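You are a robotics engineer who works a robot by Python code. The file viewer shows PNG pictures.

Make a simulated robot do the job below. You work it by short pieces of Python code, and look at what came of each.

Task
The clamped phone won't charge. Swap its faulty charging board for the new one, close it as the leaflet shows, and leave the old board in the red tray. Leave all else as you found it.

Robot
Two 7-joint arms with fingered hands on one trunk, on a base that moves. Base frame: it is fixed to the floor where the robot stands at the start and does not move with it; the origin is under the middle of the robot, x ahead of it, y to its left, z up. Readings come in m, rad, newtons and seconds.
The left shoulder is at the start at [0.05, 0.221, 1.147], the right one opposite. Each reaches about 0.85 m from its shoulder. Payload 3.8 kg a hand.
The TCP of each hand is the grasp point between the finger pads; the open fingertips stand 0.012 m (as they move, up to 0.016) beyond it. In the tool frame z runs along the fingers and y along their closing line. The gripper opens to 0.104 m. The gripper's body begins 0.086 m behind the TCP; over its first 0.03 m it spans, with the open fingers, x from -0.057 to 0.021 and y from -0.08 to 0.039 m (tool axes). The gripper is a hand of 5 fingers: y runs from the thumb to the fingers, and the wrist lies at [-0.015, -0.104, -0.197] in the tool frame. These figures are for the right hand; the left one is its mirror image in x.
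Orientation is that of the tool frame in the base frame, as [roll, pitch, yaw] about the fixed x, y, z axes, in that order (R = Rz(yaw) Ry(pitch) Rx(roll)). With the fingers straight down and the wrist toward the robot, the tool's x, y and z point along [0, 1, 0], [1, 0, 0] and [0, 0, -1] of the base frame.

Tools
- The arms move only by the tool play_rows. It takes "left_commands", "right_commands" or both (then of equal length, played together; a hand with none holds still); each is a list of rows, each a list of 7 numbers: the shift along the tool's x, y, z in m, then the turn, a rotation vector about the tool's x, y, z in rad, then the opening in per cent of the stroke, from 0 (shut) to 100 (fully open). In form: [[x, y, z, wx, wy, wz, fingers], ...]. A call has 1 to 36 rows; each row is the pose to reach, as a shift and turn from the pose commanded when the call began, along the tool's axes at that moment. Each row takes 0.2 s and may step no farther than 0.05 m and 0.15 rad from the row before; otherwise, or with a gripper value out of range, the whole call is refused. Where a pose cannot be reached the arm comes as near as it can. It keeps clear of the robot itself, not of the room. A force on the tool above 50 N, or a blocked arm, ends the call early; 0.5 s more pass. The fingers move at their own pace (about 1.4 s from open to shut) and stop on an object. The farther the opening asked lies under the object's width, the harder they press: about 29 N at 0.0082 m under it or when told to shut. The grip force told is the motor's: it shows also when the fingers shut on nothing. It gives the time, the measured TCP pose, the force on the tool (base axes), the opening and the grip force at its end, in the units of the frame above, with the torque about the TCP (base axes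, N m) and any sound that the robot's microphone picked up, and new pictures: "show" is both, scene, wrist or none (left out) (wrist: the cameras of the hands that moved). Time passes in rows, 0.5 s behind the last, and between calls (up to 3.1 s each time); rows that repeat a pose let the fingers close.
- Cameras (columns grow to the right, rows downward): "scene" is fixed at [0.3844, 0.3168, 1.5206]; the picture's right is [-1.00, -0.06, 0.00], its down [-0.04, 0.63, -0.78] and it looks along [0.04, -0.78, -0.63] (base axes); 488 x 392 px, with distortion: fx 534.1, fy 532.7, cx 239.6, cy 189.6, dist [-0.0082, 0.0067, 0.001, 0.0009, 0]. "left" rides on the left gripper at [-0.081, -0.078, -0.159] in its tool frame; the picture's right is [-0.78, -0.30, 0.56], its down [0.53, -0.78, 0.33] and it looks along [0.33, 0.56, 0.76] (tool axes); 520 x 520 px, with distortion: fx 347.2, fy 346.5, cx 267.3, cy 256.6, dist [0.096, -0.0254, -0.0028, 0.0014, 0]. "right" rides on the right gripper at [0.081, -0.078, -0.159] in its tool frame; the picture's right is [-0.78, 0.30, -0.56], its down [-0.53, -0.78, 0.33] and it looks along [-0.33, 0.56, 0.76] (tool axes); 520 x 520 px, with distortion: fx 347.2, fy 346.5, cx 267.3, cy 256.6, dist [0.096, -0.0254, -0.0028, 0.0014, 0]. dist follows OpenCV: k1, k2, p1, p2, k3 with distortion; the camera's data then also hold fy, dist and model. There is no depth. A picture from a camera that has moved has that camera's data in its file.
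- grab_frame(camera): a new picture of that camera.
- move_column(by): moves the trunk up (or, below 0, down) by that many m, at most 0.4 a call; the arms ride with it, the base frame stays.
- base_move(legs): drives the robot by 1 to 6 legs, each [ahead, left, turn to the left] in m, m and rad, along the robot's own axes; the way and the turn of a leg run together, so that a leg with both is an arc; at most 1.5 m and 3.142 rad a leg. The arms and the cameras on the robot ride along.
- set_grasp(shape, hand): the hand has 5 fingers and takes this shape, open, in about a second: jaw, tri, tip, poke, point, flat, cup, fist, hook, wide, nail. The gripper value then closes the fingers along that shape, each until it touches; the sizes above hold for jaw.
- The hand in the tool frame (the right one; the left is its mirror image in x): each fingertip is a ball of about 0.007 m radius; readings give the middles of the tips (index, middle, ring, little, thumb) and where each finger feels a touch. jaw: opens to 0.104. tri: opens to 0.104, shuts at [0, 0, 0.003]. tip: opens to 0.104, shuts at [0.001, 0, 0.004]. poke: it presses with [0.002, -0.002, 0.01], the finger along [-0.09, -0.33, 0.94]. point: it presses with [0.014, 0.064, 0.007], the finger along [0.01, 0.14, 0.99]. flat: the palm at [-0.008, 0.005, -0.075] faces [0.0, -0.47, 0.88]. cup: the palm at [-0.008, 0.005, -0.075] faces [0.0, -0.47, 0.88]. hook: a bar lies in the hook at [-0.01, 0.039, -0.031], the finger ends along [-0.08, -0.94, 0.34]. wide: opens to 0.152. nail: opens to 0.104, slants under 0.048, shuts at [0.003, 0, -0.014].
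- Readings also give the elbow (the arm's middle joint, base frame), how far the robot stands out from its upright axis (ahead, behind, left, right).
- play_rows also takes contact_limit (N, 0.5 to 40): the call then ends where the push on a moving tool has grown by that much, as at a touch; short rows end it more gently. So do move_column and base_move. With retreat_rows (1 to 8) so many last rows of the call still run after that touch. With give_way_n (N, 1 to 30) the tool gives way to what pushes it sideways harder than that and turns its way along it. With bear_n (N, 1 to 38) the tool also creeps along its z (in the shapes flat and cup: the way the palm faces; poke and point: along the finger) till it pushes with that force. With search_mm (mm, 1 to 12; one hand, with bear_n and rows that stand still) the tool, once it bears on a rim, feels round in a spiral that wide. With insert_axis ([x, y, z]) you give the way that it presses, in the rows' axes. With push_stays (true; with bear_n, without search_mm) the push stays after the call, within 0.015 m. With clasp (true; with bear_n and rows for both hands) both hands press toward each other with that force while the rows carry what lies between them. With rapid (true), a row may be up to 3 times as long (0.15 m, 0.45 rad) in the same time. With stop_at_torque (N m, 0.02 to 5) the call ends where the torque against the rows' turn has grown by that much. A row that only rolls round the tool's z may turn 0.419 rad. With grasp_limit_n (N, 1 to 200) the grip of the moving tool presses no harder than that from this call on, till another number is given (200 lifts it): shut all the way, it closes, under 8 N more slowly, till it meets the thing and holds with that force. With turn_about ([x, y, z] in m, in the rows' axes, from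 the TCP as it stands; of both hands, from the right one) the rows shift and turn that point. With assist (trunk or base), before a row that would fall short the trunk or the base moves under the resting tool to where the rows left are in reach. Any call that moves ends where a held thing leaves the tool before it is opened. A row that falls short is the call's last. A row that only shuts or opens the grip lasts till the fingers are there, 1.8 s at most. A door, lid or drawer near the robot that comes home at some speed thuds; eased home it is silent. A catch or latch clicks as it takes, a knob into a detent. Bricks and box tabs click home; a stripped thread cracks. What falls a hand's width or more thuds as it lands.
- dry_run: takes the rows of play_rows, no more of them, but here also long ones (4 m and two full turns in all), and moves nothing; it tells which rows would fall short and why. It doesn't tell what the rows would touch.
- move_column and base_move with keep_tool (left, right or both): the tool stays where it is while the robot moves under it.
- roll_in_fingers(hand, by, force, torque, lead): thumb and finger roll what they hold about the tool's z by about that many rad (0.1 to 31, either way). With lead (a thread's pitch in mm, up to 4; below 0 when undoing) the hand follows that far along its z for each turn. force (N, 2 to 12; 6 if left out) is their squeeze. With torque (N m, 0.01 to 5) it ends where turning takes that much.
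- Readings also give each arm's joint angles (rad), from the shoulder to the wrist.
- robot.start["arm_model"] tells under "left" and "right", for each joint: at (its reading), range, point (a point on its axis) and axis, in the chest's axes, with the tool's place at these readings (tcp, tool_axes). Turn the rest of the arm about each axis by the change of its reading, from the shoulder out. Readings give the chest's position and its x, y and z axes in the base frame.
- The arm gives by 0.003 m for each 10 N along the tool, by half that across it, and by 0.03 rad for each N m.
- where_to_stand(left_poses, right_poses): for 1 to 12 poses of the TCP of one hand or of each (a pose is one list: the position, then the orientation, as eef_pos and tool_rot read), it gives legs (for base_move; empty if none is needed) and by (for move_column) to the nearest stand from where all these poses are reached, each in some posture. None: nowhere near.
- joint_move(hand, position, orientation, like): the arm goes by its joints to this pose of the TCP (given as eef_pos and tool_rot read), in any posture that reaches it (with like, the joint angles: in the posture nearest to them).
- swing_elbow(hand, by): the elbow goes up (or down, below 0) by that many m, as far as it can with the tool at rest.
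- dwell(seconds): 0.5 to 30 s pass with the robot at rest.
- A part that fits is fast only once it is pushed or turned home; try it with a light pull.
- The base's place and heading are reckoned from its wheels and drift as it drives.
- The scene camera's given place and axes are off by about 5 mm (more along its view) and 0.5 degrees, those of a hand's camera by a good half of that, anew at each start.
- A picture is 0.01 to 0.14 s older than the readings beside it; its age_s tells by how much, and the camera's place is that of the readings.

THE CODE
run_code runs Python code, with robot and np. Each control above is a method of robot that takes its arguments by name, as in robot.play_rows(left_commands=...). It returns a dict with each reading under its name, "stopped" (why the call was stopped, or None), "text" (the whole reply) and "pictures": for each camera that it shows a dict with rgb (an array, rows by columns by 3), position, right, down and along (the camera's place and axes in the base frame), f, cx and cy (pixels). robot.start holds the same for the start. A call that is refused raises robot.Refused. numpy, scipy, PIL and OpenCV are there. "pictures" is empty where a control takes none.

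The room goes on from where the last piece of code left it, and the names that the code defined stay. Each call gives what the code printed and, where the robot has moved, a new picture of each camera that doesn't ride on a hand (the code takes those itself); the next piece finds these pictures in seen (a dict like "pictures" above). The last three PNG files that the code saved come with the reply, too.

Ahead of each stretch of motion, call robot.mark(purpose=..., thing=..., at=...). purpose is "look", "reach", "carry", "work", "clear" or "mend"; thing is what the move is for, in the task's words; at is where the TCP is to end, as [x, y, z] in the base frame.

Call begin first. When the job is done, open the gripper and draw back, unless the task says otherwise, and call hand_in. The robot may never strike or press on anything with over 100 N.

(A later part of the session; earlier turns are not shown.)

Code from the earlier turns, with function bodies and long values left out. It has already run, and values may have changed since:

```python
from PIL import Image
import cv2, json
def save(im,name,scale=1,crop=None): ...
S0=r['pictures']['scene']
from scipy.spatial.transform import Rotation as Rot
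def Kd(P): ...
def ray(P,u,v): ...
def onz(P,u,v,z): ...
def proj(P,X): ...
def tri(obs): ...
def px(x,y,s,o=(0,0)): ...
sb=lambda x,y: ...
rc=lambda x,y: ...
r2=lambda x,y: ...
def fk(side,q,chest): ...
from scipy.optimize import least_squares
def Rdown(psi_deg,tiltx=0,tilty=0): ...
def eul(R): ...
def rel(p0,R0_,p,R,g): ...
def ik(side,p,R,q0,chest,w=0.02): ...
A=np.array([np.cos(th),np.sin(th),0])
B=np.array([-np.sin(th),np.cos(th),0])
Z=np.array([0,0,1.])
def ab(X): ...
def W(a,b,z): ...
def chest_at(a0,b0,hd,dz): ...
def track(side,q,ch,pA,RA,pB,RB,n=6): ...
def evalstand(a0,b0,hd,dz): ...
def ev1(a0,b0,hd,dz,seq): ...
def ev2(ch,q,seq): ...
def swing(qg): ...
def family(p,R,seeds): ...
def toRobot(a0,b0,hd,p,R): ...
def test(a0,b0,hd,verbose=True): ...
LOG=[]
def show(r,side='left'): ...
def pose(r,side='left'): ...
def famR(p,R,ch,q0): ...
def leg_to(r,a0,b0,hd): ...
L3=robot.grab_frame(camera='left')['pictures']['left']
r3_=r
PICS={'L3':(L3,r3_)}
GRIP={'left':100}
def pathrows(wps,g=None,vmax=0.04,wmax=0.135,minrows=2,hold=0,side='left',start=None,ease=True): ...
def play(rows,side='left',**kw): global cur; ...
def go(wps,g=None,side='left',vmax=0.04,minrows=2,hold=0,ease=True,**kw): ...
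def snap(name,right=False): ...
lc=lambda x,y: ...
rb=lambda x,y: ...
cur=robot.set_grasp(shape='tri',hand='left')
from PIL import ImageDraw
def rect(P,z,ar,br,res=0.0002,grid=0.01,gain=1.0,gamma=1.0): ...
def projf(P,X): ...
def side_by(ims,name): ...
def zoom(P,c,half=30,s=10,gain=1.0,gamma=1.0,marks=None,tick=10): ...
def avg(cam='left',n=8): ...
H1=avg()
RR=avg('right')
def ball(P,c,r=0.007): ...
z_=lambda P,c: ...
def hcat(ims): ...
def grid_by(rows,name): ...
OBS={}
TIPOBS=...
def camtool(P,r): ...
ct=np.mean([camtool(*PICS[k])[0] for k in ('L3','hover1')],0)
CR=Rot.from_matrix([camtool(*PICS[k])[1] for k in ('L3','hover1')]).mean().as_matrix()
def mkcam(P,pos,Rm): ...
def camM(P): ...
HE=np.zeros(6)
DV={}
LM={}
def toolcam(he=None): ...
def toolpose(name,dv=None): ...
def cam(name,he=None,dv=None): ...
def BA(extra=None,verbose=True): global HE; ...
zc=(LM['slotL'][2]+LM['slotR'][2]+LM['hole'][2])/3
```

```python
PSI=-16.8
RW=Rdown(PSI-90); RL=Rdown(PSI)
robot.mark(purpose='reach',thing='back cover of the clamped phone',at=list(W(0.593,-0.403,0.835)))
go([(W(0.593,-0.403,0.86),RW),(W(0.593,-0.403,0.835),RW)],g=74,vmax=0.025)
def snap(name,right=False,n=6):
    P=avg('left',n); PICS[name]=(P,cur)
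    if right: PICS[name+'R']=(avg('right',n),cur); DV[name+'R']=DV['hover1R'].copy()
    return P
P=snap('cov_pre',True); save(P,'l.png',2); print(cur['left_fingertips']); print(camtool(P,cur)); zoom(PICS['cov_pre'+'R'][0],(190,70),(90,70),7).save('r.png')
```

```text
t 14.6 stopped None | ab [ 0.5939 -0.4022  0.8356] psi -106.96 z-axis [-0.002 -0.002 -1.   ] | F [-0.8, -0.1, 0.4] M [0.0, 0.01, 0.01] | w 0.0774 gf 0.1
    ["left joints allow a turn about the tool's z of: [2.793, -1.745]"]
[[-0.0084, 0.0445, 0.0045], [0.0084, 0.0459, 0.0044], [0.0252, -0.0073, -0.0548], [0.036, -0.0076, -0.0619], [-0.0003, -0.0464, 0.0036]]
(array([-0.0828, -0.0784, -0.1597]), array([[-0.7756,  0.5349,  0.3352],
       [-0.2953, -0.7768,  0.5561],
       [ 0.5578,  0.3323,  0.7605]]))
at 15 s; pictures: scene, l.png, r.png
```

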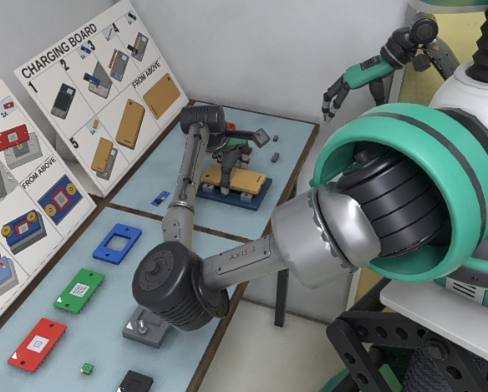

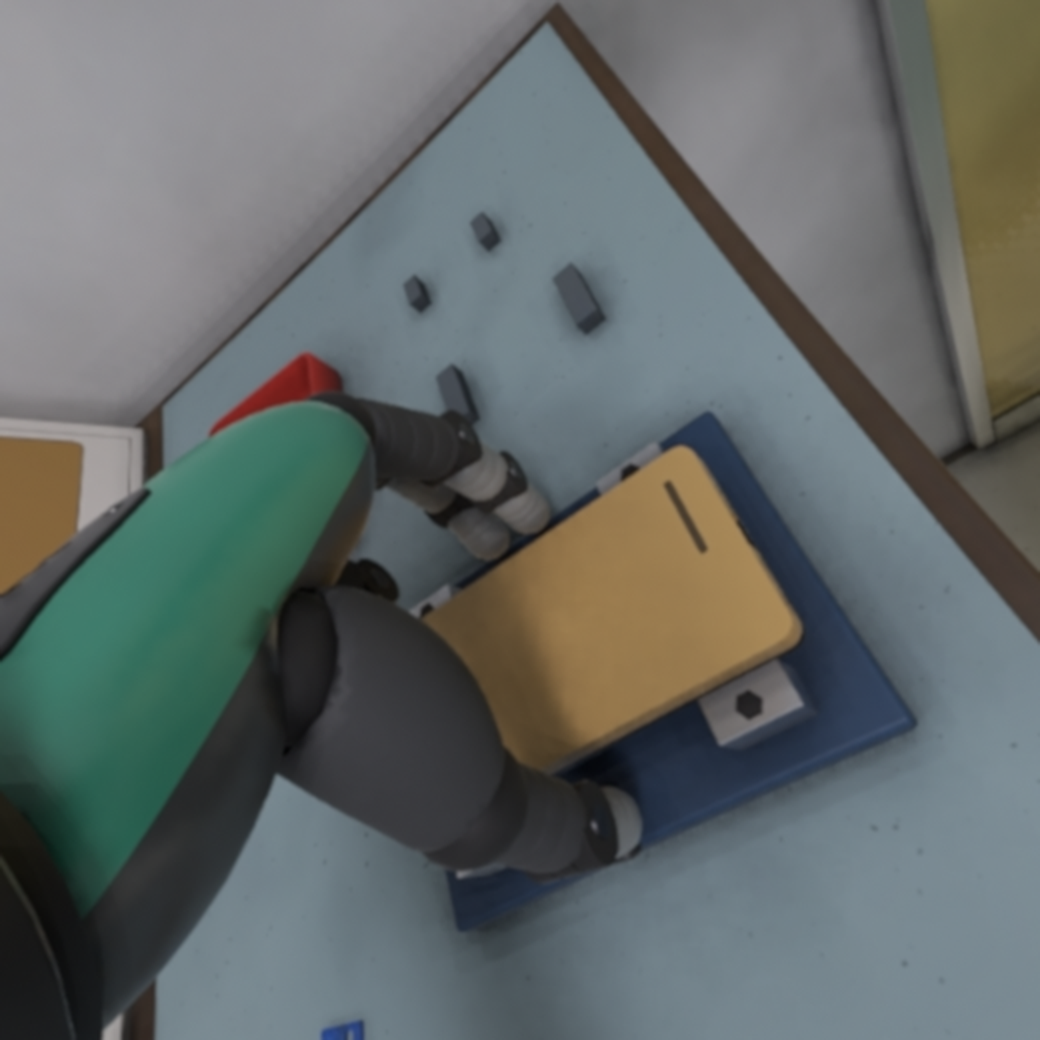

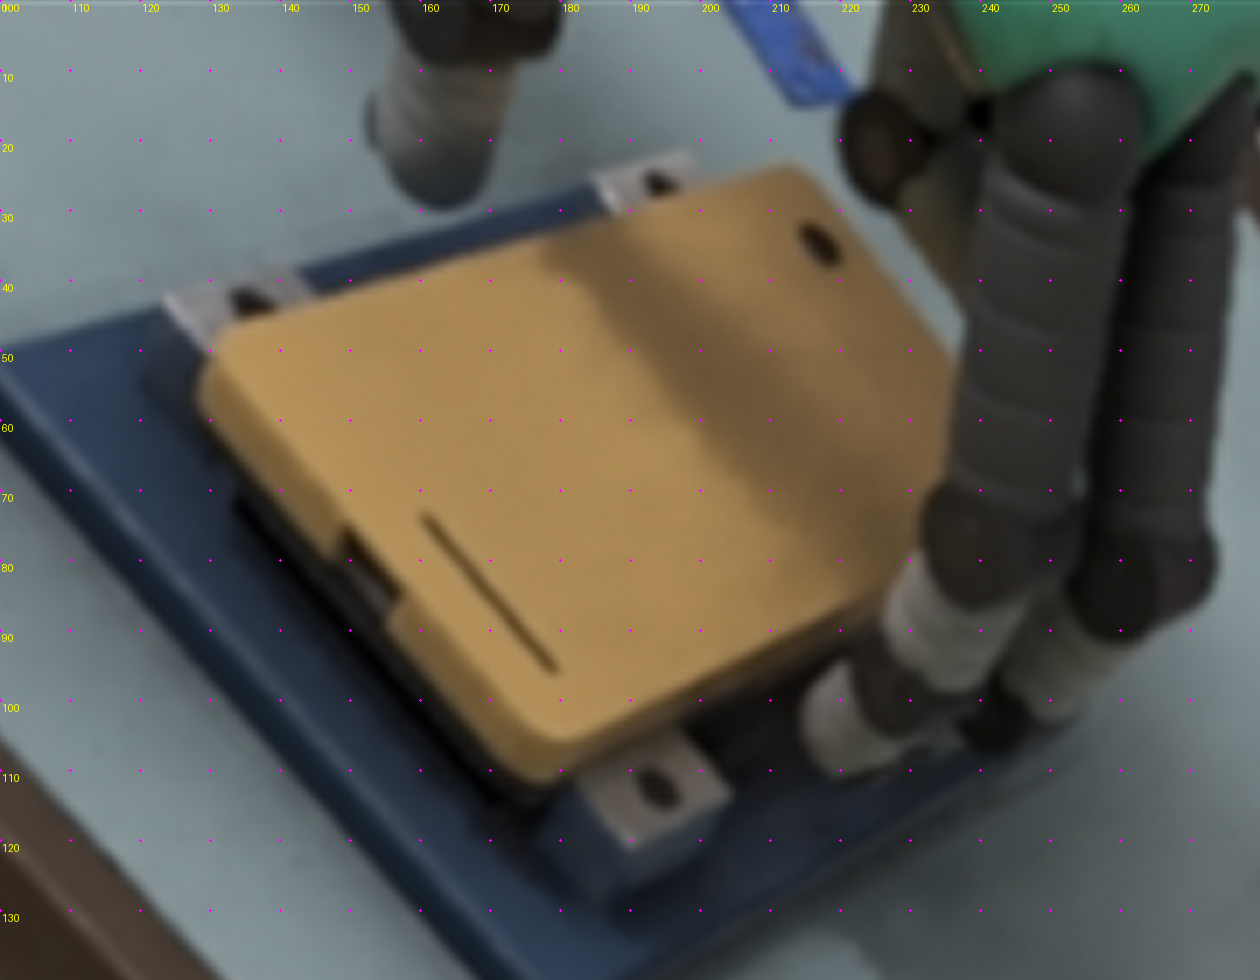

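```python
from scipy import ndimage as ndi
def gray(P): return (P['f32'] if 'f32' in P else P['rgb'].astype(np.float32)).mean(2)
def matmask(P):
    im=cv2.GaussianBlur(P['f32'] if 'f32' in P else P['rgb'].astype(np.float32),(0,0),2.0); r_,g_,b_=im[...,0],im[...,1],im[...,2]
    m=(g_/r_>1.05)&(g_/r_<1.25)&(b_/g_>0.98)&(b_/g_<1.16)&(g_>55)
    gl=cv2.GaussianBlur(np.log(gray(P)+5),(0,0),1.5); gm=np.hypot(*np.gradient(gl))
    m&=gm<0.02
    return ndi.binary_erosion(ndi.binary_closing(m,iterations=1),iterations=4)
def specks(P,thr=0.0075):
    g=np.log(gray(P)+5); d=cv2.GaussianBlur(g,(0,0),2.4)-cv2.GaussianBlur(g,(0,0),1.0); m=matmask(P)
    mx=(d==ndi.maximum_filter(d,7))&(d>thr)&m; out=[]
    for y,x in zip(*np.nonzero(mx)):
        if not(2<x<517 and 2<y<517): continue
        gx=(d[y,x+1]-d[y,x-1])/2; gy=(d[y+1,x]-d[y-1,x])/2
        Hh=np.array([[d[y,x+1]+d[y,x-1]-2*d[y,x],(d[y+1,x+1]+d[y-1,x-1]-d[y+1,x-1]-d[y-1,x+1])/4],[0,d[y+1,x]+d[y-1,x]-2*d[y,x]]]); Hh[1,0]=Hh[0,1]
        ev=np.linalg.eigvalsh(Hh)
        if ev[1]>=0 or ev[0]/ev[1]>4: continue
        o=-np.linalg.solve(Hh,[gx,gy]); out.append((x+o[0],y+o[1],d[y,x]))
    return np.array(out)
import matplotlib; matplotlib.use('Agg'); import matplotlib.pyplot as plt
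plt.figure(figsize=(11,10))
for k,c in (('hover1','r'),('cov_pre','b'),('L3','g'),('hover1R','k')):
    s=specks(PICS[k][0]); C=cam(k); X=np.array([ab(onz(C,u,v,0.8015)) for u,v,_ in s]); print(k,len(s))
    plt.scatter(-X[:,1],X[:,0],s=s[:,2]*1500,facecolors='none',edgecolors=c)
plt.axis('equal'); plt.xlim(0.25,0.72); plt.ylim(0.47,0.85); plt.savefig('a.png',dpi=100,bbox_inches='tight'); plt.close()
```

```text
Traceback (most recent call last):
  File "code26", line 21, in <module>
    import matplotlib; matplotlib.use('Agg'); import matplotlib.pyplot as plt
    ^^^^^^^^^^^^^^^^^
ModuleNotFoundError: No module named 'matplotlib'
at 15 s; pictures: none, as the robot has not moved
```

```python
I=Image.new('RGB',(1200,1000),'white'); D=ImageDraw.Draw(I)
for k,c in (('hover1','red'),('cov_pre','blue'),('L3','green'),('hover1R','black')):
    s=specks(PICS[k][0]); C=cam(k); X=np.array([ab(onz(C,u,v,0.8015)) for u,v,_ in s]); print(k,len(s))
    for x,w in zip(X,s[:,2]):
        u,v=(-x[1]-0.24)*2500,(0.86-x[0])*2500; rr=2+w*150; D.ellipse([u-rr,v-rr,u+rr,v+rr],outline=c)
I.save('a.png')
```

```text
hover1 94
cov_pre 118
L3 131
hover1R 46
at 15 s; pictures: a.png
```

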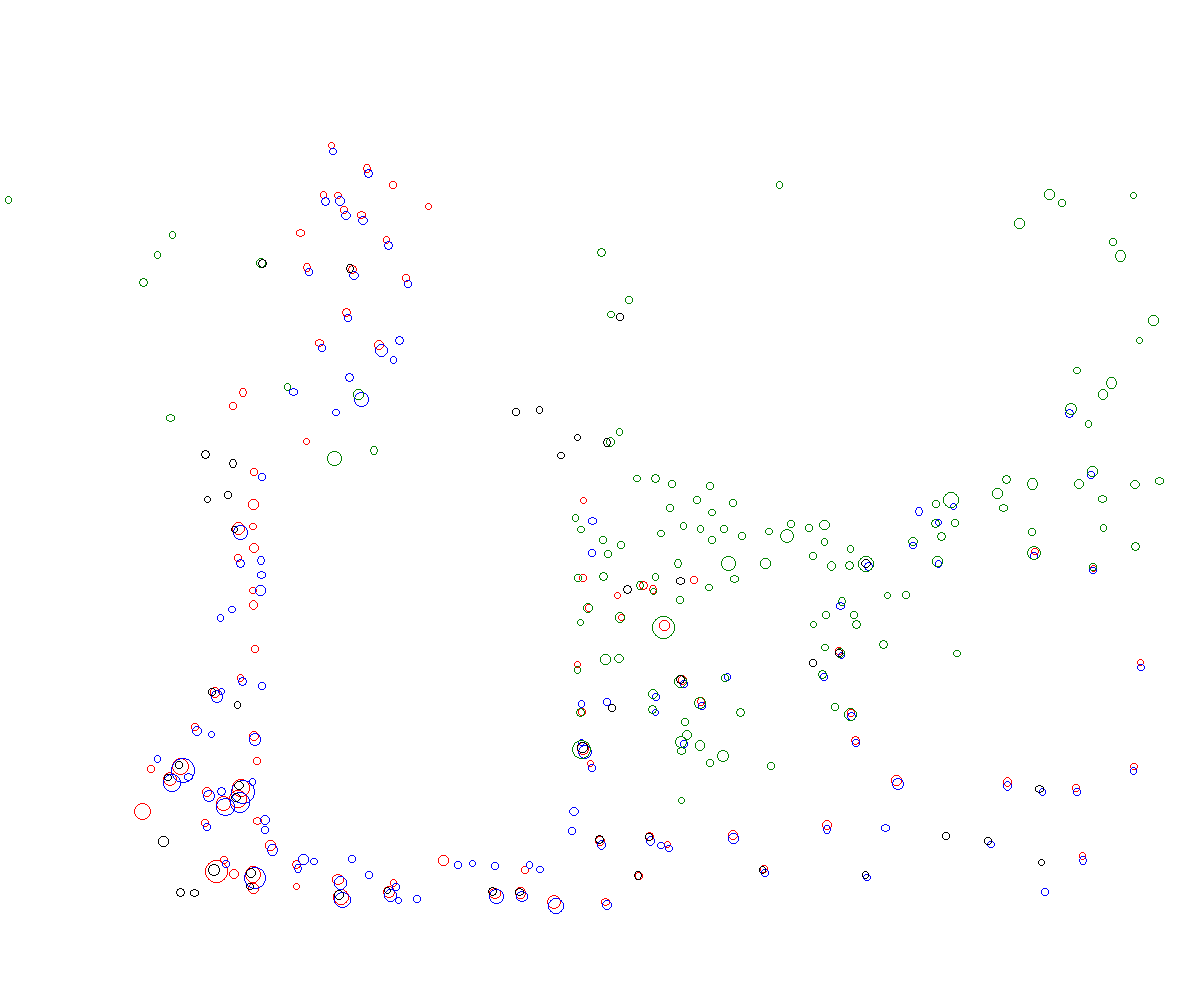

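```python
from scipy.spatial import cKDTree
from scipy.sparse import lil_matrix
ct=np.array([-0.081,-0.078,-0.1594])
ZM=0.8015; SP={}; SPM={}   # detections, matches
SMAP=np.zeros((0,2))
def toolpose(name,dv=None):
    P,r=PICS[name]
    if 'prior' not in P:
        R=camM(P)@CR.T; p=P['position']-R@ct; p2,R2_=pose(r)
        P['prior']=((p+p2)/2,Rot.from_matrix([R,R2_]).mean().as_matrix())
    p,R=P['prior']; dv=DV.get(name,np.zeros(6)) if dv is None else dv
    return p+dv[:3],Rot.from_rotvec(dv[3:]).as_matrix()@R
def backp(C,uv,z):
    K,d=Kd(C); x=cv2.undistortPointsIter(np.array(uv,float).reshape(-1,1,2),K,d,None,None,(3,30,1e-9))[:,0]
    w=x[:,:1]*C['right']+x[:,1:]*C['down']+C['along']; return C['position']+w*((z-C['position'][2])/w[:,2:])
def getsp(name):
    if name not in SP:
        s=specks(PICS[name][0]); X=backp(cam(name),s[:,:2],ZM); a_=X@A; b_=X@B
        SP[name]=s[(a_>0.493)&(a_<0.82)&(b_>-0.715)&(b_<-0.1)]
    return SP[name]
def vote(name):
    s=getsp(name); X=backp(cam(name),s[:,:2],ZM)[:,:2]; T=cKDTree(SMAP)
    d=np.array([SMAP[j]-x for x in X for j in T.query_ball_point(x,0.004)])
    if len(d)<3: return np.zeros(2)
    sc=[(np.exp(-((d-e)**2).sum(1)/2/0.0005**2)).sum() for e in d]; return d[int(np.argmax(sc))]
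def sig(name): return np.r_[[0.003]*3,[0.005]*3] if name.endswith('R') else np.r_[[0.0006]*3,[0.0015]*3]
def locate(name,verbose=True):
    s=getsp(name); dv=DV.get(name,np.zeros(6)).copy(); dv[:2]+=vote(name); DV[name]=dv; T=cKDTree(SMAP)
    ob=[(LM[k],uv) for k,uv in OBS.get(name,{}).items() if k in LM]
    for tol in (0.0014,0.0009,0.0007):
        X=backp(cam(name),s[:,:2],ZM)[:,:2]; d,j=T.query(X); ok=d<tol
        X3=np.c_[SMAP[j[ok]],np.full(ok.sum(),ZM)]; uv=s[ok,:2]
        if ob: X3=np.r_[X3,[o[0] for o in ob]]; uv=np.r_[uv,[o[1] for o in ob]]
        f=lambda dv:np.r_[dv/sig(name),((projf(cam(name,None,dv),X3)-uv)/0.3).ravel()]
        so=least_squares(f,DV[name],loss='soft_l1',f_scale=1.5,x_scale=1e-3); DV[name]=so.x
    if verbose:
        sd=np.sqrt(np.diag(np.linalg.inv(so.jac.T@so.jac)))
        if name.endswith('R'): print(name,'n',ok.sum(),'dv',DV[name])
        else:
            p,R=toolpose(name); print(name,'n',ok.sum(),'of',len(s),'rms %.2f'%(0.3*np.sqrt(np.mean(so.fun[6:]**2))),'TCP',ab(p),'psi %.2f'%np.degrees(np.arctan2(R[1,1],R[0,1])),'zax',ab(R[:,2])[:2],'dv',DV[name],'sd',sd[:3])
def rebuild(views,tol=0.0009):
    global SMAP
    pts=[];who=[]
    for v in views:
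        s=getsp(v); X=backp(cam(v),s[:,:2],ZM)[:,:2]; pts+=list(X); who+=[(v,i) for i in range(len(s))]
    pts=np.array(pts); T=cKDTree(pts); used=np.zeros(len(pts),bool); cl=[]
    for i in np.argsort([-len(T.query_ball_point(p,tol)) for p in pts]):
        if used[i]: continue
        js=[j for j in T.query_ball_point(pts[i],tol) if not used[j]]; vs={}
        for j in js: vs.setdefault(who[j][0],j)
        js=list(vs.values()); used[js]=True
        cp=np.array([PICS[v][0]['position'] for v in vs])
        if len(js)>=2 and np.ptp(cp,axis=0).max()>0.02: cl.append(js)
    SMAP=np.array([pts[js].mean(0) for js in cl]); SPM.clear()
    for c,js in enumerate(cl):
        for j in js: SPM.setdefault(who[j][0],[]).append((c,SP[who[j][0]][who[j][1],:2]))
    return len(cl)
def BA(views,verbose=1,extra=None):
    global HE,ZM,SMAP
    names=sorted({k for v in views for k in OBS.get(v,{}) if sum(k in OBS.get(w,{}) for w in views)>=2})
    X0=[LM[k] if k in LM else tri([(cam(v),*OBS[v][k]) for v in views if k in OBS.get(v,{})])[0] for k in names]
    nv=len(views); o1=7+6*nv; o2=o1+3*len(names)
    x0=np.r_[HE,ZM,np.concatenate([DV.get(v,np.zeros(6)) for v in views]),np.concatenate(X0),SMAP.ravel()]
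    D_={}
    for v in views:
        li=[names.index(k) for k in OBS.get(v,{}) if k in names]; si=[c for c,_ in SPM.get(v,[])]
        D_[v]=(li,si,np.array([OBS[v][names[j]] for j in li]+[uv for _,uv in SPM.get(v,[])]).reshape(-1,2))
    TP=np.array([t for t,_ in TIPOBS]); TU=np.array([uv for _,uv in TIPOBS])
    def f(x):
        he=x[:6]; X=x[o1:o2].reshape(-1,3); S=x[o2:].reshape(-1,2); S=np.c_[S,np.full(len(S),x[6])]
        out=[he[:3]/0.003,he[3:]/0.005,((projf(toolcam(he),TP)-TU)/1.0).ravel()]
        for i,v in enumerate(views):
            dv=x[7+6*i:13+6*i]; li,si,uv=D_[v]
            out+=[dv/sig(v),((projf(cam(v,he,dv),np.r_[X[li],S[si]])-uv)/0.3).ravel()]
        return np.concatenate(out)
    m=len(f(x0)); Sp=lil_matrix((m,len(x0)),dtype=int); r0=6+2*len(TP); Sp[:r0,:6]=1
    for i,v in enumerate(views):
        li,si,uv=D_[v]; n=6+2*len(uv); Sp[r0:r0+n,:7]=1; Sp[r0:r0+n,7+6*i:13+6*i]=1; r0+=6
        for j in li: Sp[r0:r0+2,o1+3*j:o1+3*j+3]=1; r0+=2
        for j in si: Sp[r0:r0+2,o2+2*j:o2+2*j+2]=1; r0+=2
    from scipy.optimize._numdiff import approx_derivative,group_columns
    Sp=Sp.tocsr(); gr=group_columns(Sp); x=x0.copy()
    for it in range(8):
        J=approx_derivative(f,x,abs_step=1e-6,method='2-point',sparsity=(Sp,gr)).toarray(); r_=f(x); w=1/(1+(r_/2.0)**2)
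        Hh=J.T@(J*w[:,None]); x=x-np.linalg.solve(Hh+1e-3*np.eye(len(x)),J.T@(w*r_))
    sd=np.sqrt(np.diag(np.linalg.inv(Hh))); HE=x[:6]; ZM=x[6]; SMAP=x[o2:].reshape(-1,2)
    for i,v in enumerate(views): DV[v]=x[7+6*i:13+6*i]
    for j,k in enumerate(names): LM[k]=x[o1+3*j:o1+3*j+3]
    if verbose:
        print('rms',np.sqrt(np.mean(f(x)**2)).round(2),'HE',HE,'sd',sd[:7],'ZM %.4f'%ZM,'specks',len(SMAP))
    if verbose>1:
        for v in views: print(v,len(D_[v][1]),'dv',DV[v])
        for j,k in enumerate(names): print(k,ab(LM[k]),sd[o1+3*j:o1+3*j+3])
VIEWS=['hover1','hover1R','L3']; BA(VIEWS); print(rebuild(VIEWS,0.0012)); BA(VIEWS)
locate('cov_pre'); VIEWS.append('cov_pre'); print(rebuild(VIEWS,0.0012)); BA(VIEWS); print(rebuild(VIEWS)); BA(VIEWS,2); locate('cov_pre')
```

```text
Traceback (most recent call last):
  File "code28", line 95, in <module>
    VIEWS=['hover1','hover1R','L3']; BA(VIEWS); print(rebuild(VIEWS,0.0012)); BA(VIEWS)
                                     ~~^^^^^^^
  File "code28", line 87, in BA
    sd=np.sqrt(np.diag(np.linalg.inv(Hh))); HE=x[:6]; ZM=x[6]; SMAP=x[o2:].reshape(-1,2)
                       ~~~~~~~~~~~~~^^^^
numpy.linalg.LinAlgError: Singular matrix
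at 15 s; pictures: none, as the robot has not moved
```

```python
VIEWS=['hover1','hover1R','L3']; print(rebuild(VIEWS,0.0015)); BA(VIEWS)
locate('cov_pre'); VIEWS.append('cov_pre'); print(rebuild(VIEWS,0.0012)); BA(VIEWS); print(rebuild(VIEWS)); BA(VIEWS,2); locate('cov_pre')
```

```text
32
rms 0.56 HE [-0.0012 -0.0002  0.0005 -0.0042 -0.0003  0.0023] sd [0.0005 0.0005 0.0007 0.0017 0.0017 0.0025 0.0012] ZM 0.8020 specks 32
cov_pre n 22 of 118 rms 0.17 TCP [ 0.5932 -0.4013  0.8366] psi -106.92 zax [-0.0015 -0.0021] dv [ 0.0004  0.0008  0.0008  0.0002 -0.0007  0.0003] sd [0.0001 0.     0.0001]
84
rms 0.48 HE [-0.0015 -0.0002  0.0004 -0.004   0.0005  0.0021] sd [0.0005 0.0004 0.0007 0.0012 0.0013 0.0025 0.0009] ZM 0.8019 specks 84
81
rms 0.43 HE [-0.0015 -0.0002  0.0005 -0.0041  0.0005  0.0021] sd [0.0005 0.0004 0.0007 0.0012 0.0013 0.0025 0.0009] ZM 0.8019 specks 81
hover1 66 dv [-0.0004 -0.0001  0.     -0.0007  0.0003 -0.0001]
hover1R 24 dv [ 0.0052 -0.0028 -0.0009 -0.0026 -0.0003 -0.0004]
L3 23 dv [-0.     -0.0003 -0.0005 -0.0002  0.0003 -0.0001]
cov_pre 73 dv [ 0.0002  0.0005  0.0005 -0.0001 -0.0006  0.0001]
hole [ 0.6448 -0.3861  0.8356] [0.0007 0.0005 0.001 ]
lfHole [ 0.8748 -0.6751  0.8758] [0.0014 0.0014 0.001 ]
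lfSlot [ 0.8601 -0.5603  0.8495] [0.0019 0.0011 0.0014]
nbFR [ 0.7297 -0.3454  0.8022] [0.0008 0.0006 0.001 ]
nbHoleR [ 0.7181 -0.3403  0.8018] [0.0008 0.0006 0.0011]
nbNR [ 0.7124 -0.343   0.8015] [0.0008 0.0006 0.001 ]
r1FL [ 0.5485 -0.5229  0.809 ] [0.0005 0.0006 0.001 ]
r1FR [ 0.5484 -0.5524  0.8092] [0.0006 0.0008 0.001 ]
r1NL [ 0.5397 -0.5232  0.8079] [0.0006 0.0007 0.001 ]
r1NR [ 0.5392 -0.5524  0.8089] [0.0006 0.0008 0.001 ]
r2FL [ 0.6134 -0.523   0.809 ] [0.0006 0.0006 0.0011]
r2NL [ 0.6041 -0.5233  0.8084] [0.0006 0.0006 0.0011]
r2NR [ 0.6034 -0.5522  0.8094] [0.0006 0.0007 0.0011]
r3 [ 0.6101 -0.6121  0.8095] [0.0006 0.0009 0.0011]
sFR [ 0.6352 -0.4396  0.8263] [0.0006 0.0005 0.001 ]
sNL [ 0.5511 -0.3659  0.8272] [0.0006 0.0005 0.0009]
sNR [ 0.5514 -0.4399  0.8265] [0.0005 0.0005 0.0009]
slotL [ 0.5415 -0.4011  0.8359] [0.0005 0.0005 0.0009]
slotR [ 0.5415 -0.4248  0.8354] [0.0005 0.0005 0.0009]
cov_pre n 73 of 118 rms 0.10 TCP [ 0.5931 -0.4016  0.8363] psi -106.93 zax [-0.0015 -0.0024] dv [ 0.0002  0.0005  0.0005 -0.0001 -0.0006  0.0001] sd [0.     0.     0.0001]
at 15 s; pictures: none, as the robot has not moved
```

```python
EST=toolpose('cov_pre')
def play(rows,side='left',**kw):
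    global cur,EST
    r=robot.play_rows(**{side+'_commands':[list(map(float,x)) for x in rows]},**kw); cur=r; GRIP[side]=rows[-1][6]; LOG.append(r); show(r,side)
    if side=='left':
        if r['stopped'] or 'bear_n' in kw or 'give_way_n' in kw: EST=pose(r)
        else:
            p,R=EST; EST=(p+R@np.array(rows[-1][:3]),R@Rot.from_rotvec(rows[-1][3:6]).as_matrix())
    extra=[l for l in r['text'].split('\n') if not l.startswith(('clock','left_','right_','trunk','robot x','stands','chest','left joints allow'))]
    if extra: print('   ',extra)
    return r
def go(wps,g=None,vmax=0.04,minrows=2,hold=0,ease=True,**kw):
    return play(pathrows(wps,g,vmax=vmax,minrows=minrows,hold=hold,start=EST,ease=ease),'left',**kw)
def to(p,R=None,g=None):
    return rel(EST[0],EST[1],p,EST[1] if R is None else R,GRIP['left'] if g is None else g)
def look(name,right=False,upd=True,n=6):
    global EST
    snap(name,right,n); SP.pop(name,None); DV.pop(name,None); locate(name)
    p,R=toolpose(name); print('   true-EST',ab(p-EST[0])*1000,'mm',np.degrees(Rot.from_matrix(R@EST[1].T).as_rotvec()).round(2),'deg')
    if right: locate(name+'R',False)
    if upd: EST=(p,R)
    return cam(name)
COV=W(0.593,-0.4032,0.8355)
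robot.mark(purpose='reach',thing='back cover of the clamped phone',at=list(COV))
play([to(COV,RW,66)]+[to(COV,RW,46)]*4)
print(cur['left_fingertips'])
C=look('cov_grip',True,upd=False); save(C,'l.png',2); zoom(PICS['cov_gripR'][0],(190,70),(90,70),7).save('r.png')
```

```text
t 16.6 stopped None | ab [ 0.5939 -0.4038  0.8347] psi -106.90 z-axis [ 0.004  0.006 -1.   ] | F [-1.1, -1.6, -0.2] M [-0.06, 0.01, 0.02] | w 0.0527 gf 17.6
[[-0.0093, 0.0342, 0.0037], [0.0088, 0.0339, 0.0044], [0.0246, -0.0056, -0.0639], [0.0377, -0.0057, -0.0694], [-0.0003, -0.0355, 0.0031]]
cov_grip n 69 of 109 rms 0.16 TCP [ 0.5934 -0.4038  0.8352] psi -106.89 zax [0.0018 0.0038] dv [-0.0002 -0.0006  0.0004 -0.0012  0.0016 -0.0002] sd [0.     0.     0.0001]
   true-EST [ 0.3821 -0.6099 -0.3005] mm [ 0.18 -0.16 -0.09] deg
at 17 s; pictures: scene, l.png, r.png
```

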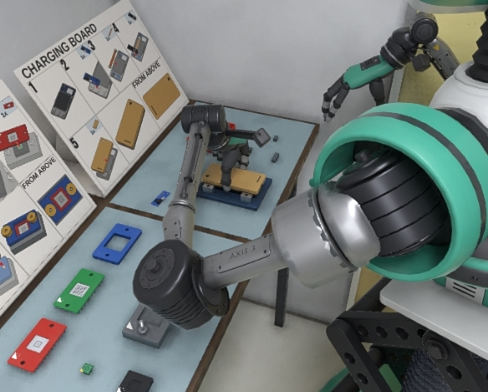

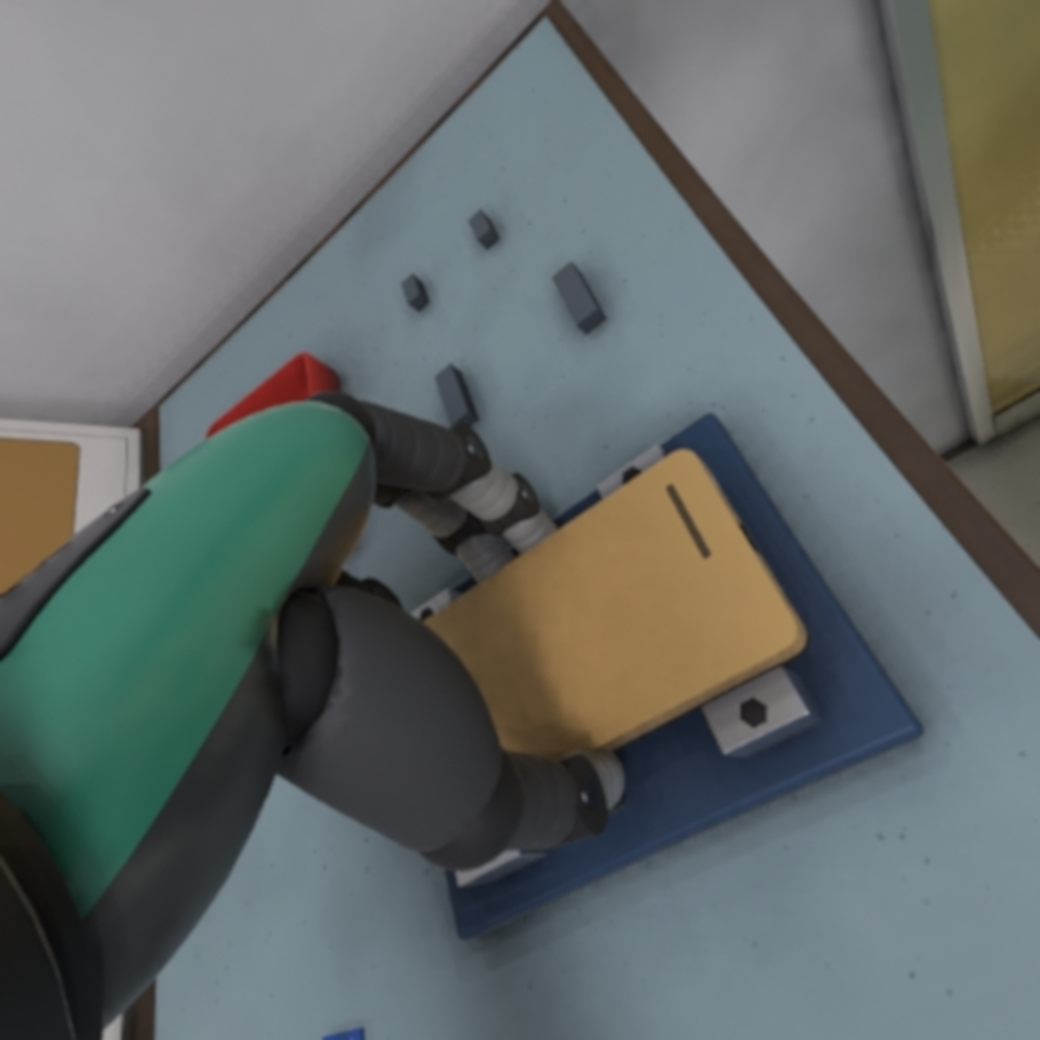

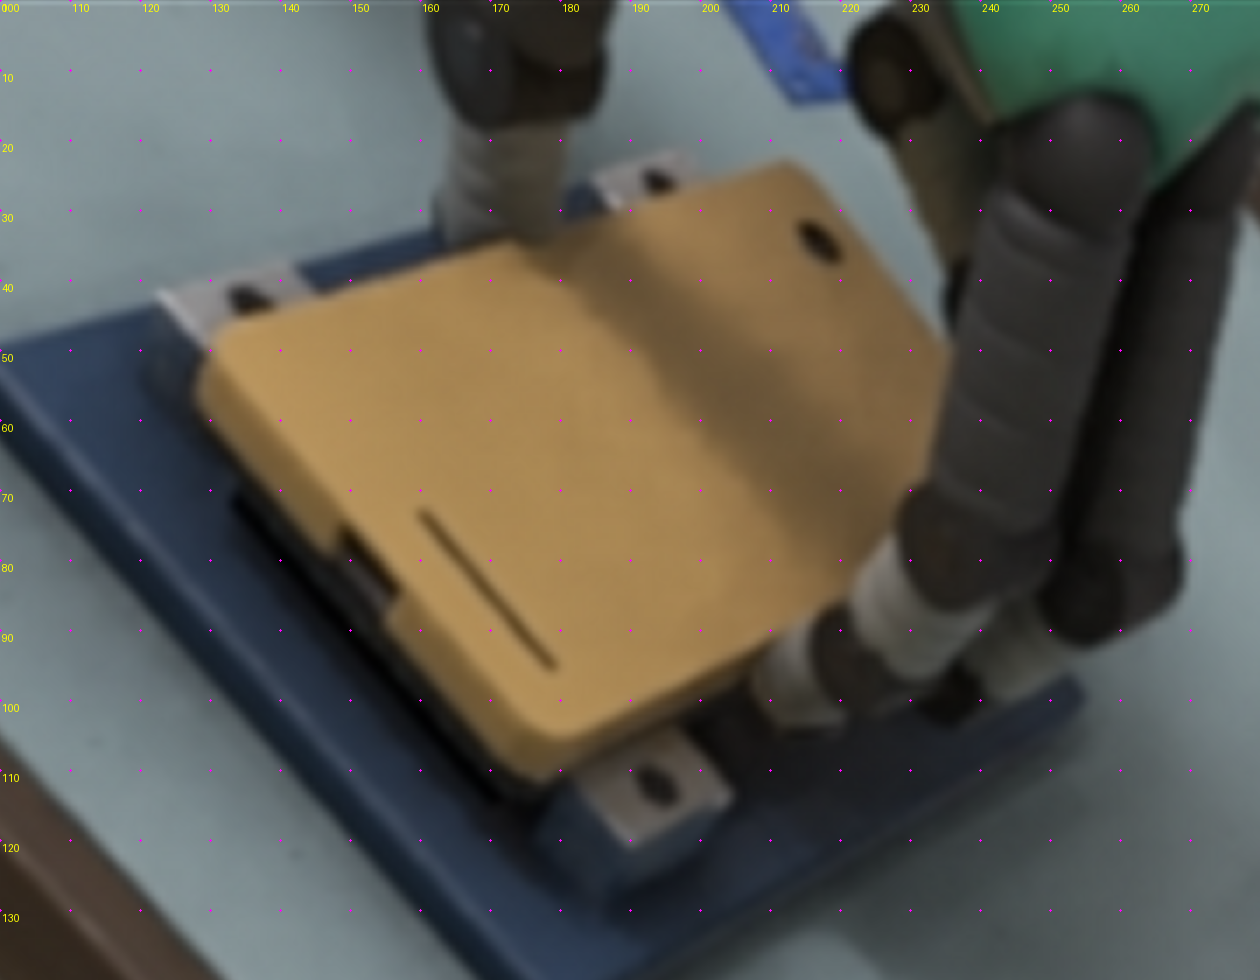

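```python
print(cur['text'])
p,R=toolpose('cov_grip'); tips=np.array(cur['left_fingertips'])
def box(a0,a1,b0,b1,z): return np.array([W(a0,b0,z),W(a1,b0,z),W(a1,b1,z),W(a0,b1,z),W(a0,b0,z)])
def dens(X,n=8): return np.concatenate([np.linspace(X[i],X[i+1],n) for i in range(len(X)-1)])
ims=[]
for C,c,h,s in ((cam('cov_grip'),(300,380),40,9),(cam('cov_gripR'),(200,100),36,10)):
    mk=[ball(C,p+R@tips[i]) for i in (0,1,4)]+[projf(C,dens(box(0.531,0.655,-0.3729,-0.4335,z))) for z in (0.8356,0.828)]
    ims.append(zoom(C,c,h,s,gain=1.5,gamma=0.8,marks=mk))
hcat(ims).save('a.png')
hcat([zoom(cam('cov_pre'),(320,375),40,9,gain=1.5,gamma=0.7),zoom(cam('cov_gripR'),(160,85),36,10,gain=1.5,gamma=0.6)]).save('b.png')
```

```text
clock: 16.6
left_eef_pos: [0.4518, -0.5582, 0.8347]
left_tool_rot: [-3.136, -0.004, -0.295]
left_wrist_force: [-1.1, -1.6, -0.2]
left_mean force: [-0.35, -1.72, 0.41]
left_moment: [-0.06, 0.01, 0.02]
left_grip_width: 0.0527
left_gripper_force: 17.6
left_shape: tri
left_fingertips: [[-0.0093, 0.0342, 0.0037], [0.0088, 0.0339, 0.0044], [0.0246, -0.0056, -0.0639], [0.0377, -0.0057, -0.0694], [-0.0003, -0.0355, 0.0031]]
left_touch: [[-0.0094, 0.0285, 0.0048], [0.0085, 0.0298, 0.0044], -, -, [-0.0005, -0.0314, 0.0032]]
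left_joint angles: [0.922, 0.625, -0.935, 1.808, 1.131, -1.162, -0.25]
left_elbow: [0.4879, -0.1372, 0.9794]
right_eef_pos: [0.1995, -0.6735, 0.9184]
right_tool_rot: [-3.14, 0.002, 1.57]
right_wrist_force: [0.1, 1.1, -0.4]
right_mean force: [0.07, 0.16, 0.27]
right_moment: [0.0, -0.03, 0.01]
right_grip_width: 0.1036
right_gripper_force: 0.1
right_shape: jaw
right_fingertips: [[0.0057, 0.057, 0.0037], [-0.0108, 0.0589, 0.0039], [-0.0279, 0.0589, 0.0005], [-0.0431, 0.0571, -0.0188], [0.0001, -0.0597, 0.0015]]
right_joint angles: [0.112, 0.529, 0.232, 2.454, -2.143, 1.754, 2.911]
right_elbow: [-0.1253, -0.587, 0.8935]
left joints allow a turn about the tool's z of: [2.793, -1.745]
trunk travel left (down, up): [-0.223, 0.233]
robot x, y, heading: [0.0624, -0.2615, -0.717]
stands out: [0.553, 0.323, 0.45, 0.447]
chest position: [0.0737, -0.2695, 1.15]
chest axes: [[0.7445, -0.6519, -0.1439], [0.6588, 0.7523, 0.0003], [0.108, -0.095, 0.9896]]
at 17 s; pictures: a.png, b.png
```

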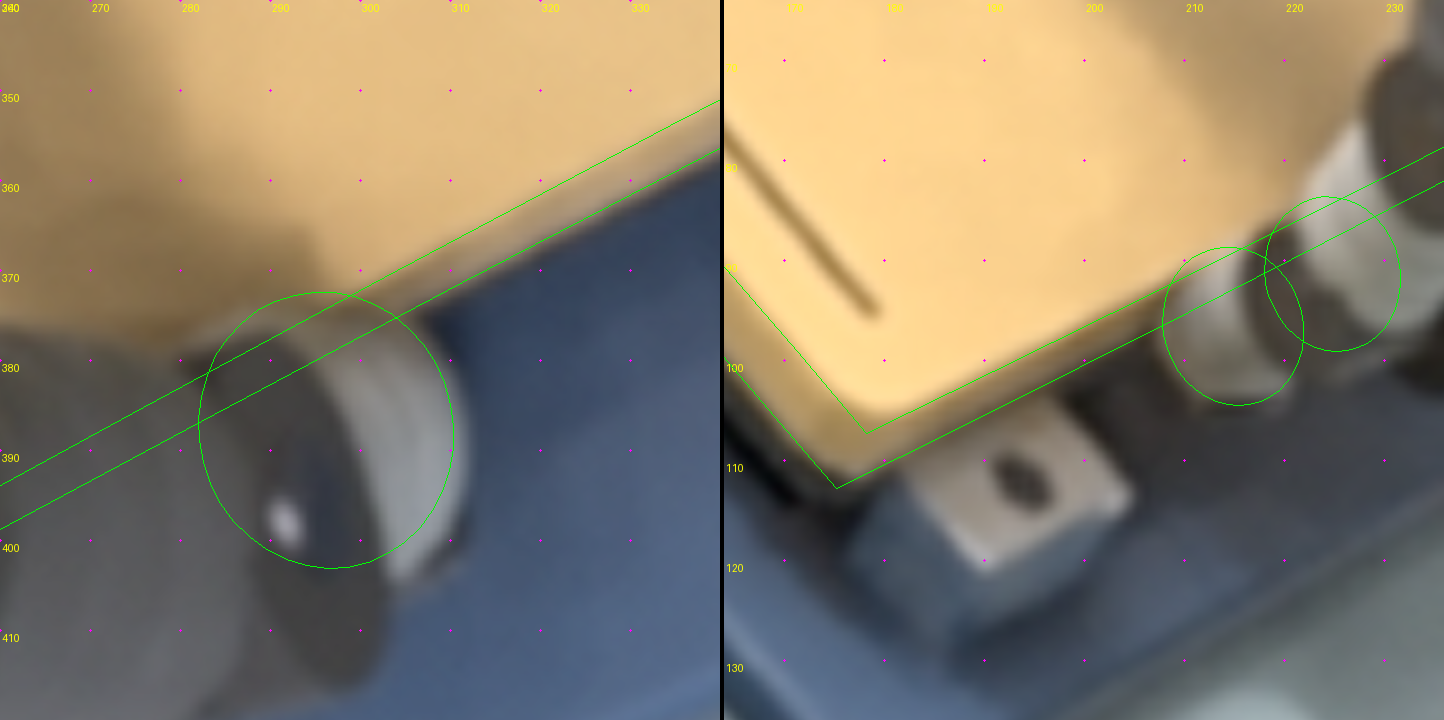

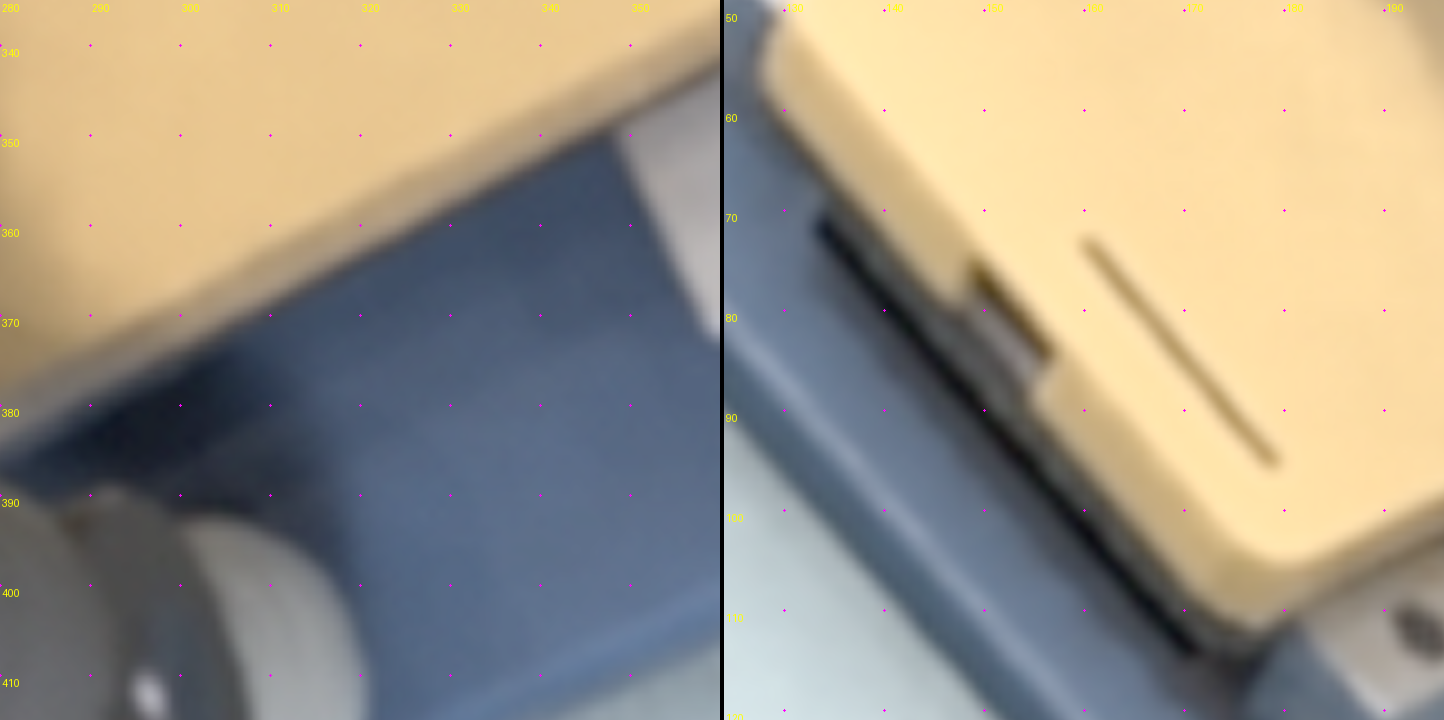

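```python
robot.mark(purpose='work',thing='back cover: pull it off the phone',at=list(COV+0.009*Z))
r=play([to(COV,RW,38)]+[to(COV+dz*Z,RW,38) for dz in np.arange(1,7)*0.0015],contact_limit=30)
print(cur['left_fingertips'],cur.get('left_touch'))
C=look('cov_up',True,upd=False); save(C,'l.png',2); zoom(PICS['cov_upR'][0],(190,70),(90,70),7).save('r.png')
```

```text
t 18.3 stopped None | ab [ 0.5929 -0.4044  0.843 ] psi -106.84 z-axis [ 0.003  0.007 -1.   ] | F [-0.7, 0.4, -0.4] M [0.0, -0.02, -0.02] | w 0.0473 gf 27.6
    ['heard: pop']
[[-0.0089, 0.0337, 0.0037], [0.0089, 0.0337, 0.0046], [0.0254, -0.0041, -0.0652], [0.0377, -0.0057, -0.0694], [-0.0003, -0.0355, 0.0031]] [[-0.0093, 0.0292, 0.0042], [0.0084, 0.0278, 0.0037], None, None, [-0.0005, -0.0315, 0.0028]]
cov_up n 63 of 113 rms 0.16 TCP [ 0.5928 -0.4038  0.8435] psi -106.86 zax [0.0012 0.0053] dv [0.0001 0.0004 0.0003 0.0002 0.0008 0.0004] sd [0.     0.     0.0001]
   true-EST [-0.1619 -0.633  -1.0251] mm [ 0.27 -0.15 -0.06] deg
at 18 s; pictures: scene, l.png, r.png
```

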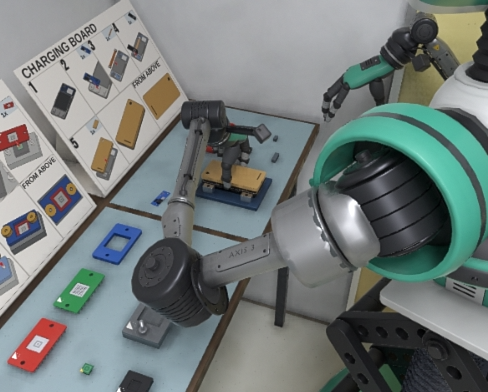

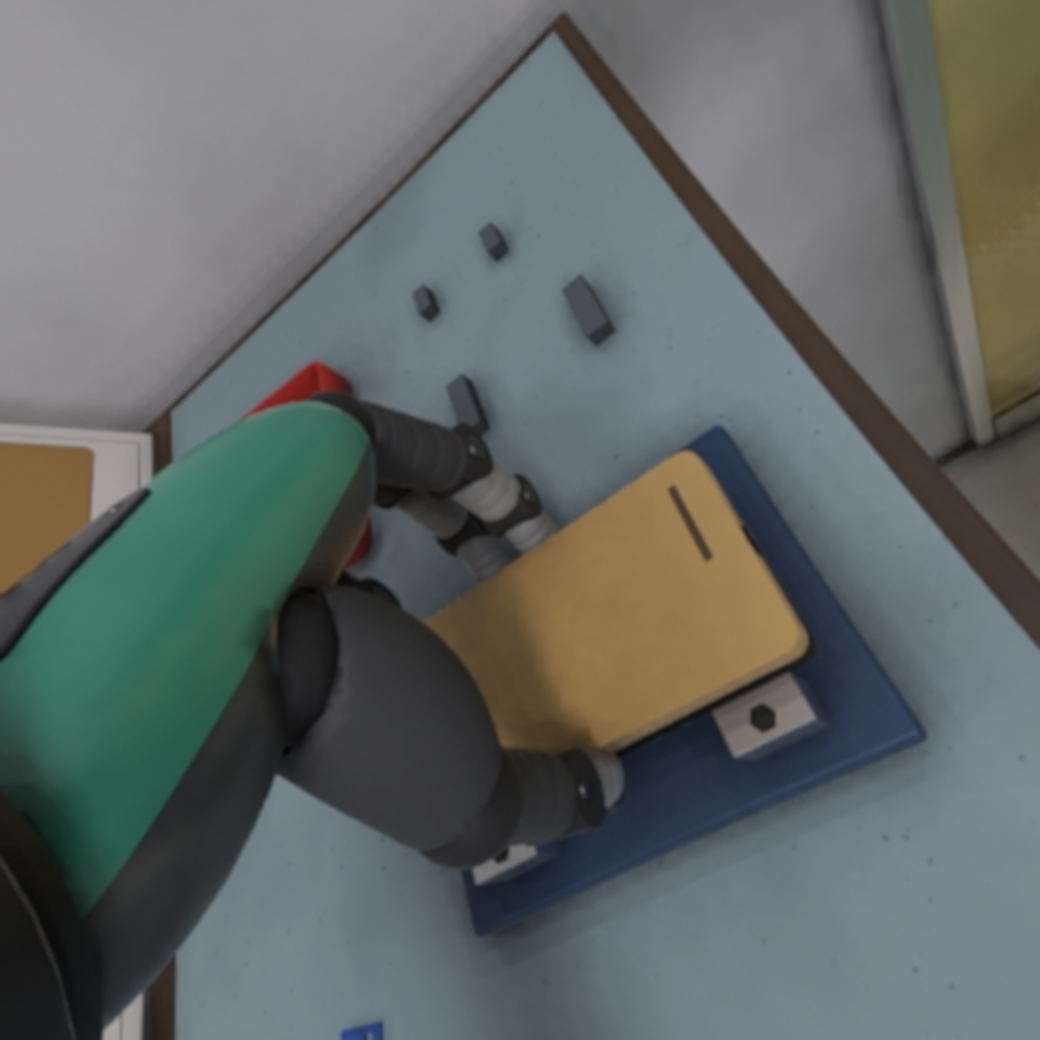

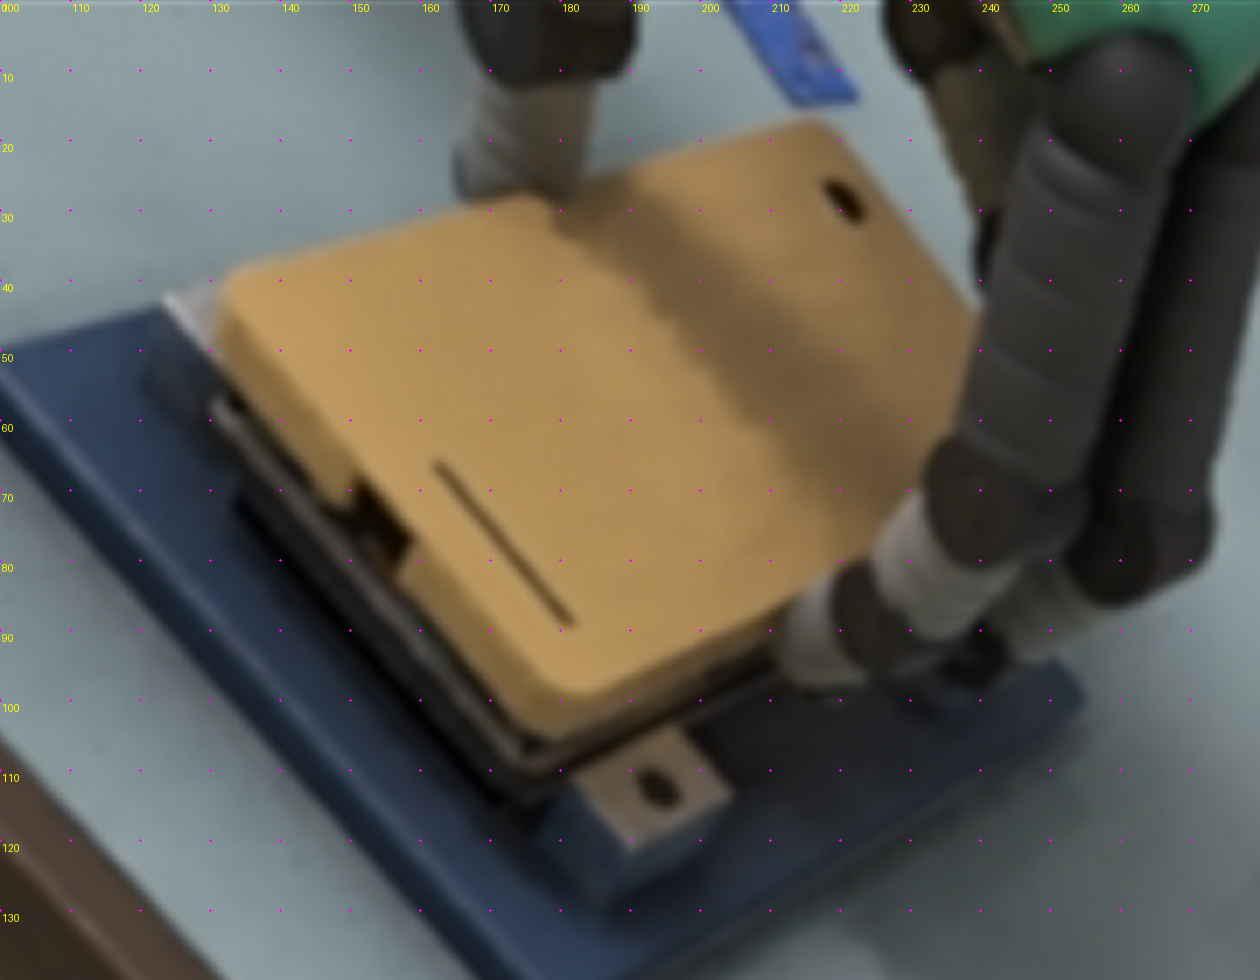

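```python
for p in ((205,268),(166,258)): print('knob',ab(onz(S0,*p,0.812)))
EST=toolpose('cov_up')
PARK=W(0.593,-0.297,0.8125)
robot.mark(purpose='carry',thing='back cover, to the mat beside the clamp',at=list(PARK))
go([(W(0.593,-0.403,0.858),RW),(W(0.593,-0.385,0.864),RW),(W(0.593,-0.315,0.86),RW),(W(0.593,-0.297,0.84),RW),(W(0.593,-0.297,0.821),RW)],vmax=0.028)
C=look('cov_park_pre',True); save(C,'l.png',2); zoom(PICS['cov_park_preR'][0],(190,70),(90,70),7,gain=1.3).save('r.png')
```

```text
knob [ 0.5589 -0.1795  0.812 ]
knob [ 0.6354 -0.1778  0.812 ]
t 20.2 stopped None | ab [ 0.5899 -0.2968  0.8214] psi -106.79 z-axis [-0.001  0.001 -1.   ] | F [-0.1, -0.2, -0.4] M [-0.01, -0.02, 0.04] | w 0.0473 gf 27.4
cov_park_pre n 24 of 90 rms 0.17 TCP [ 0.591  -0.2976  0.8214] psi -106.83 zax [-0.0028 -0.0014] dv [-0.0001 -0.0004  0.0008 -0.0005  0.0014 -0.0008] sd [0.0001 0.0002 0.0004]
   true-EST [-2.0393 -0.617   0.4307] mm [-0.03  0.18 -0.03] deg
at 20 s; pictures: scene, l.png, r.png
```

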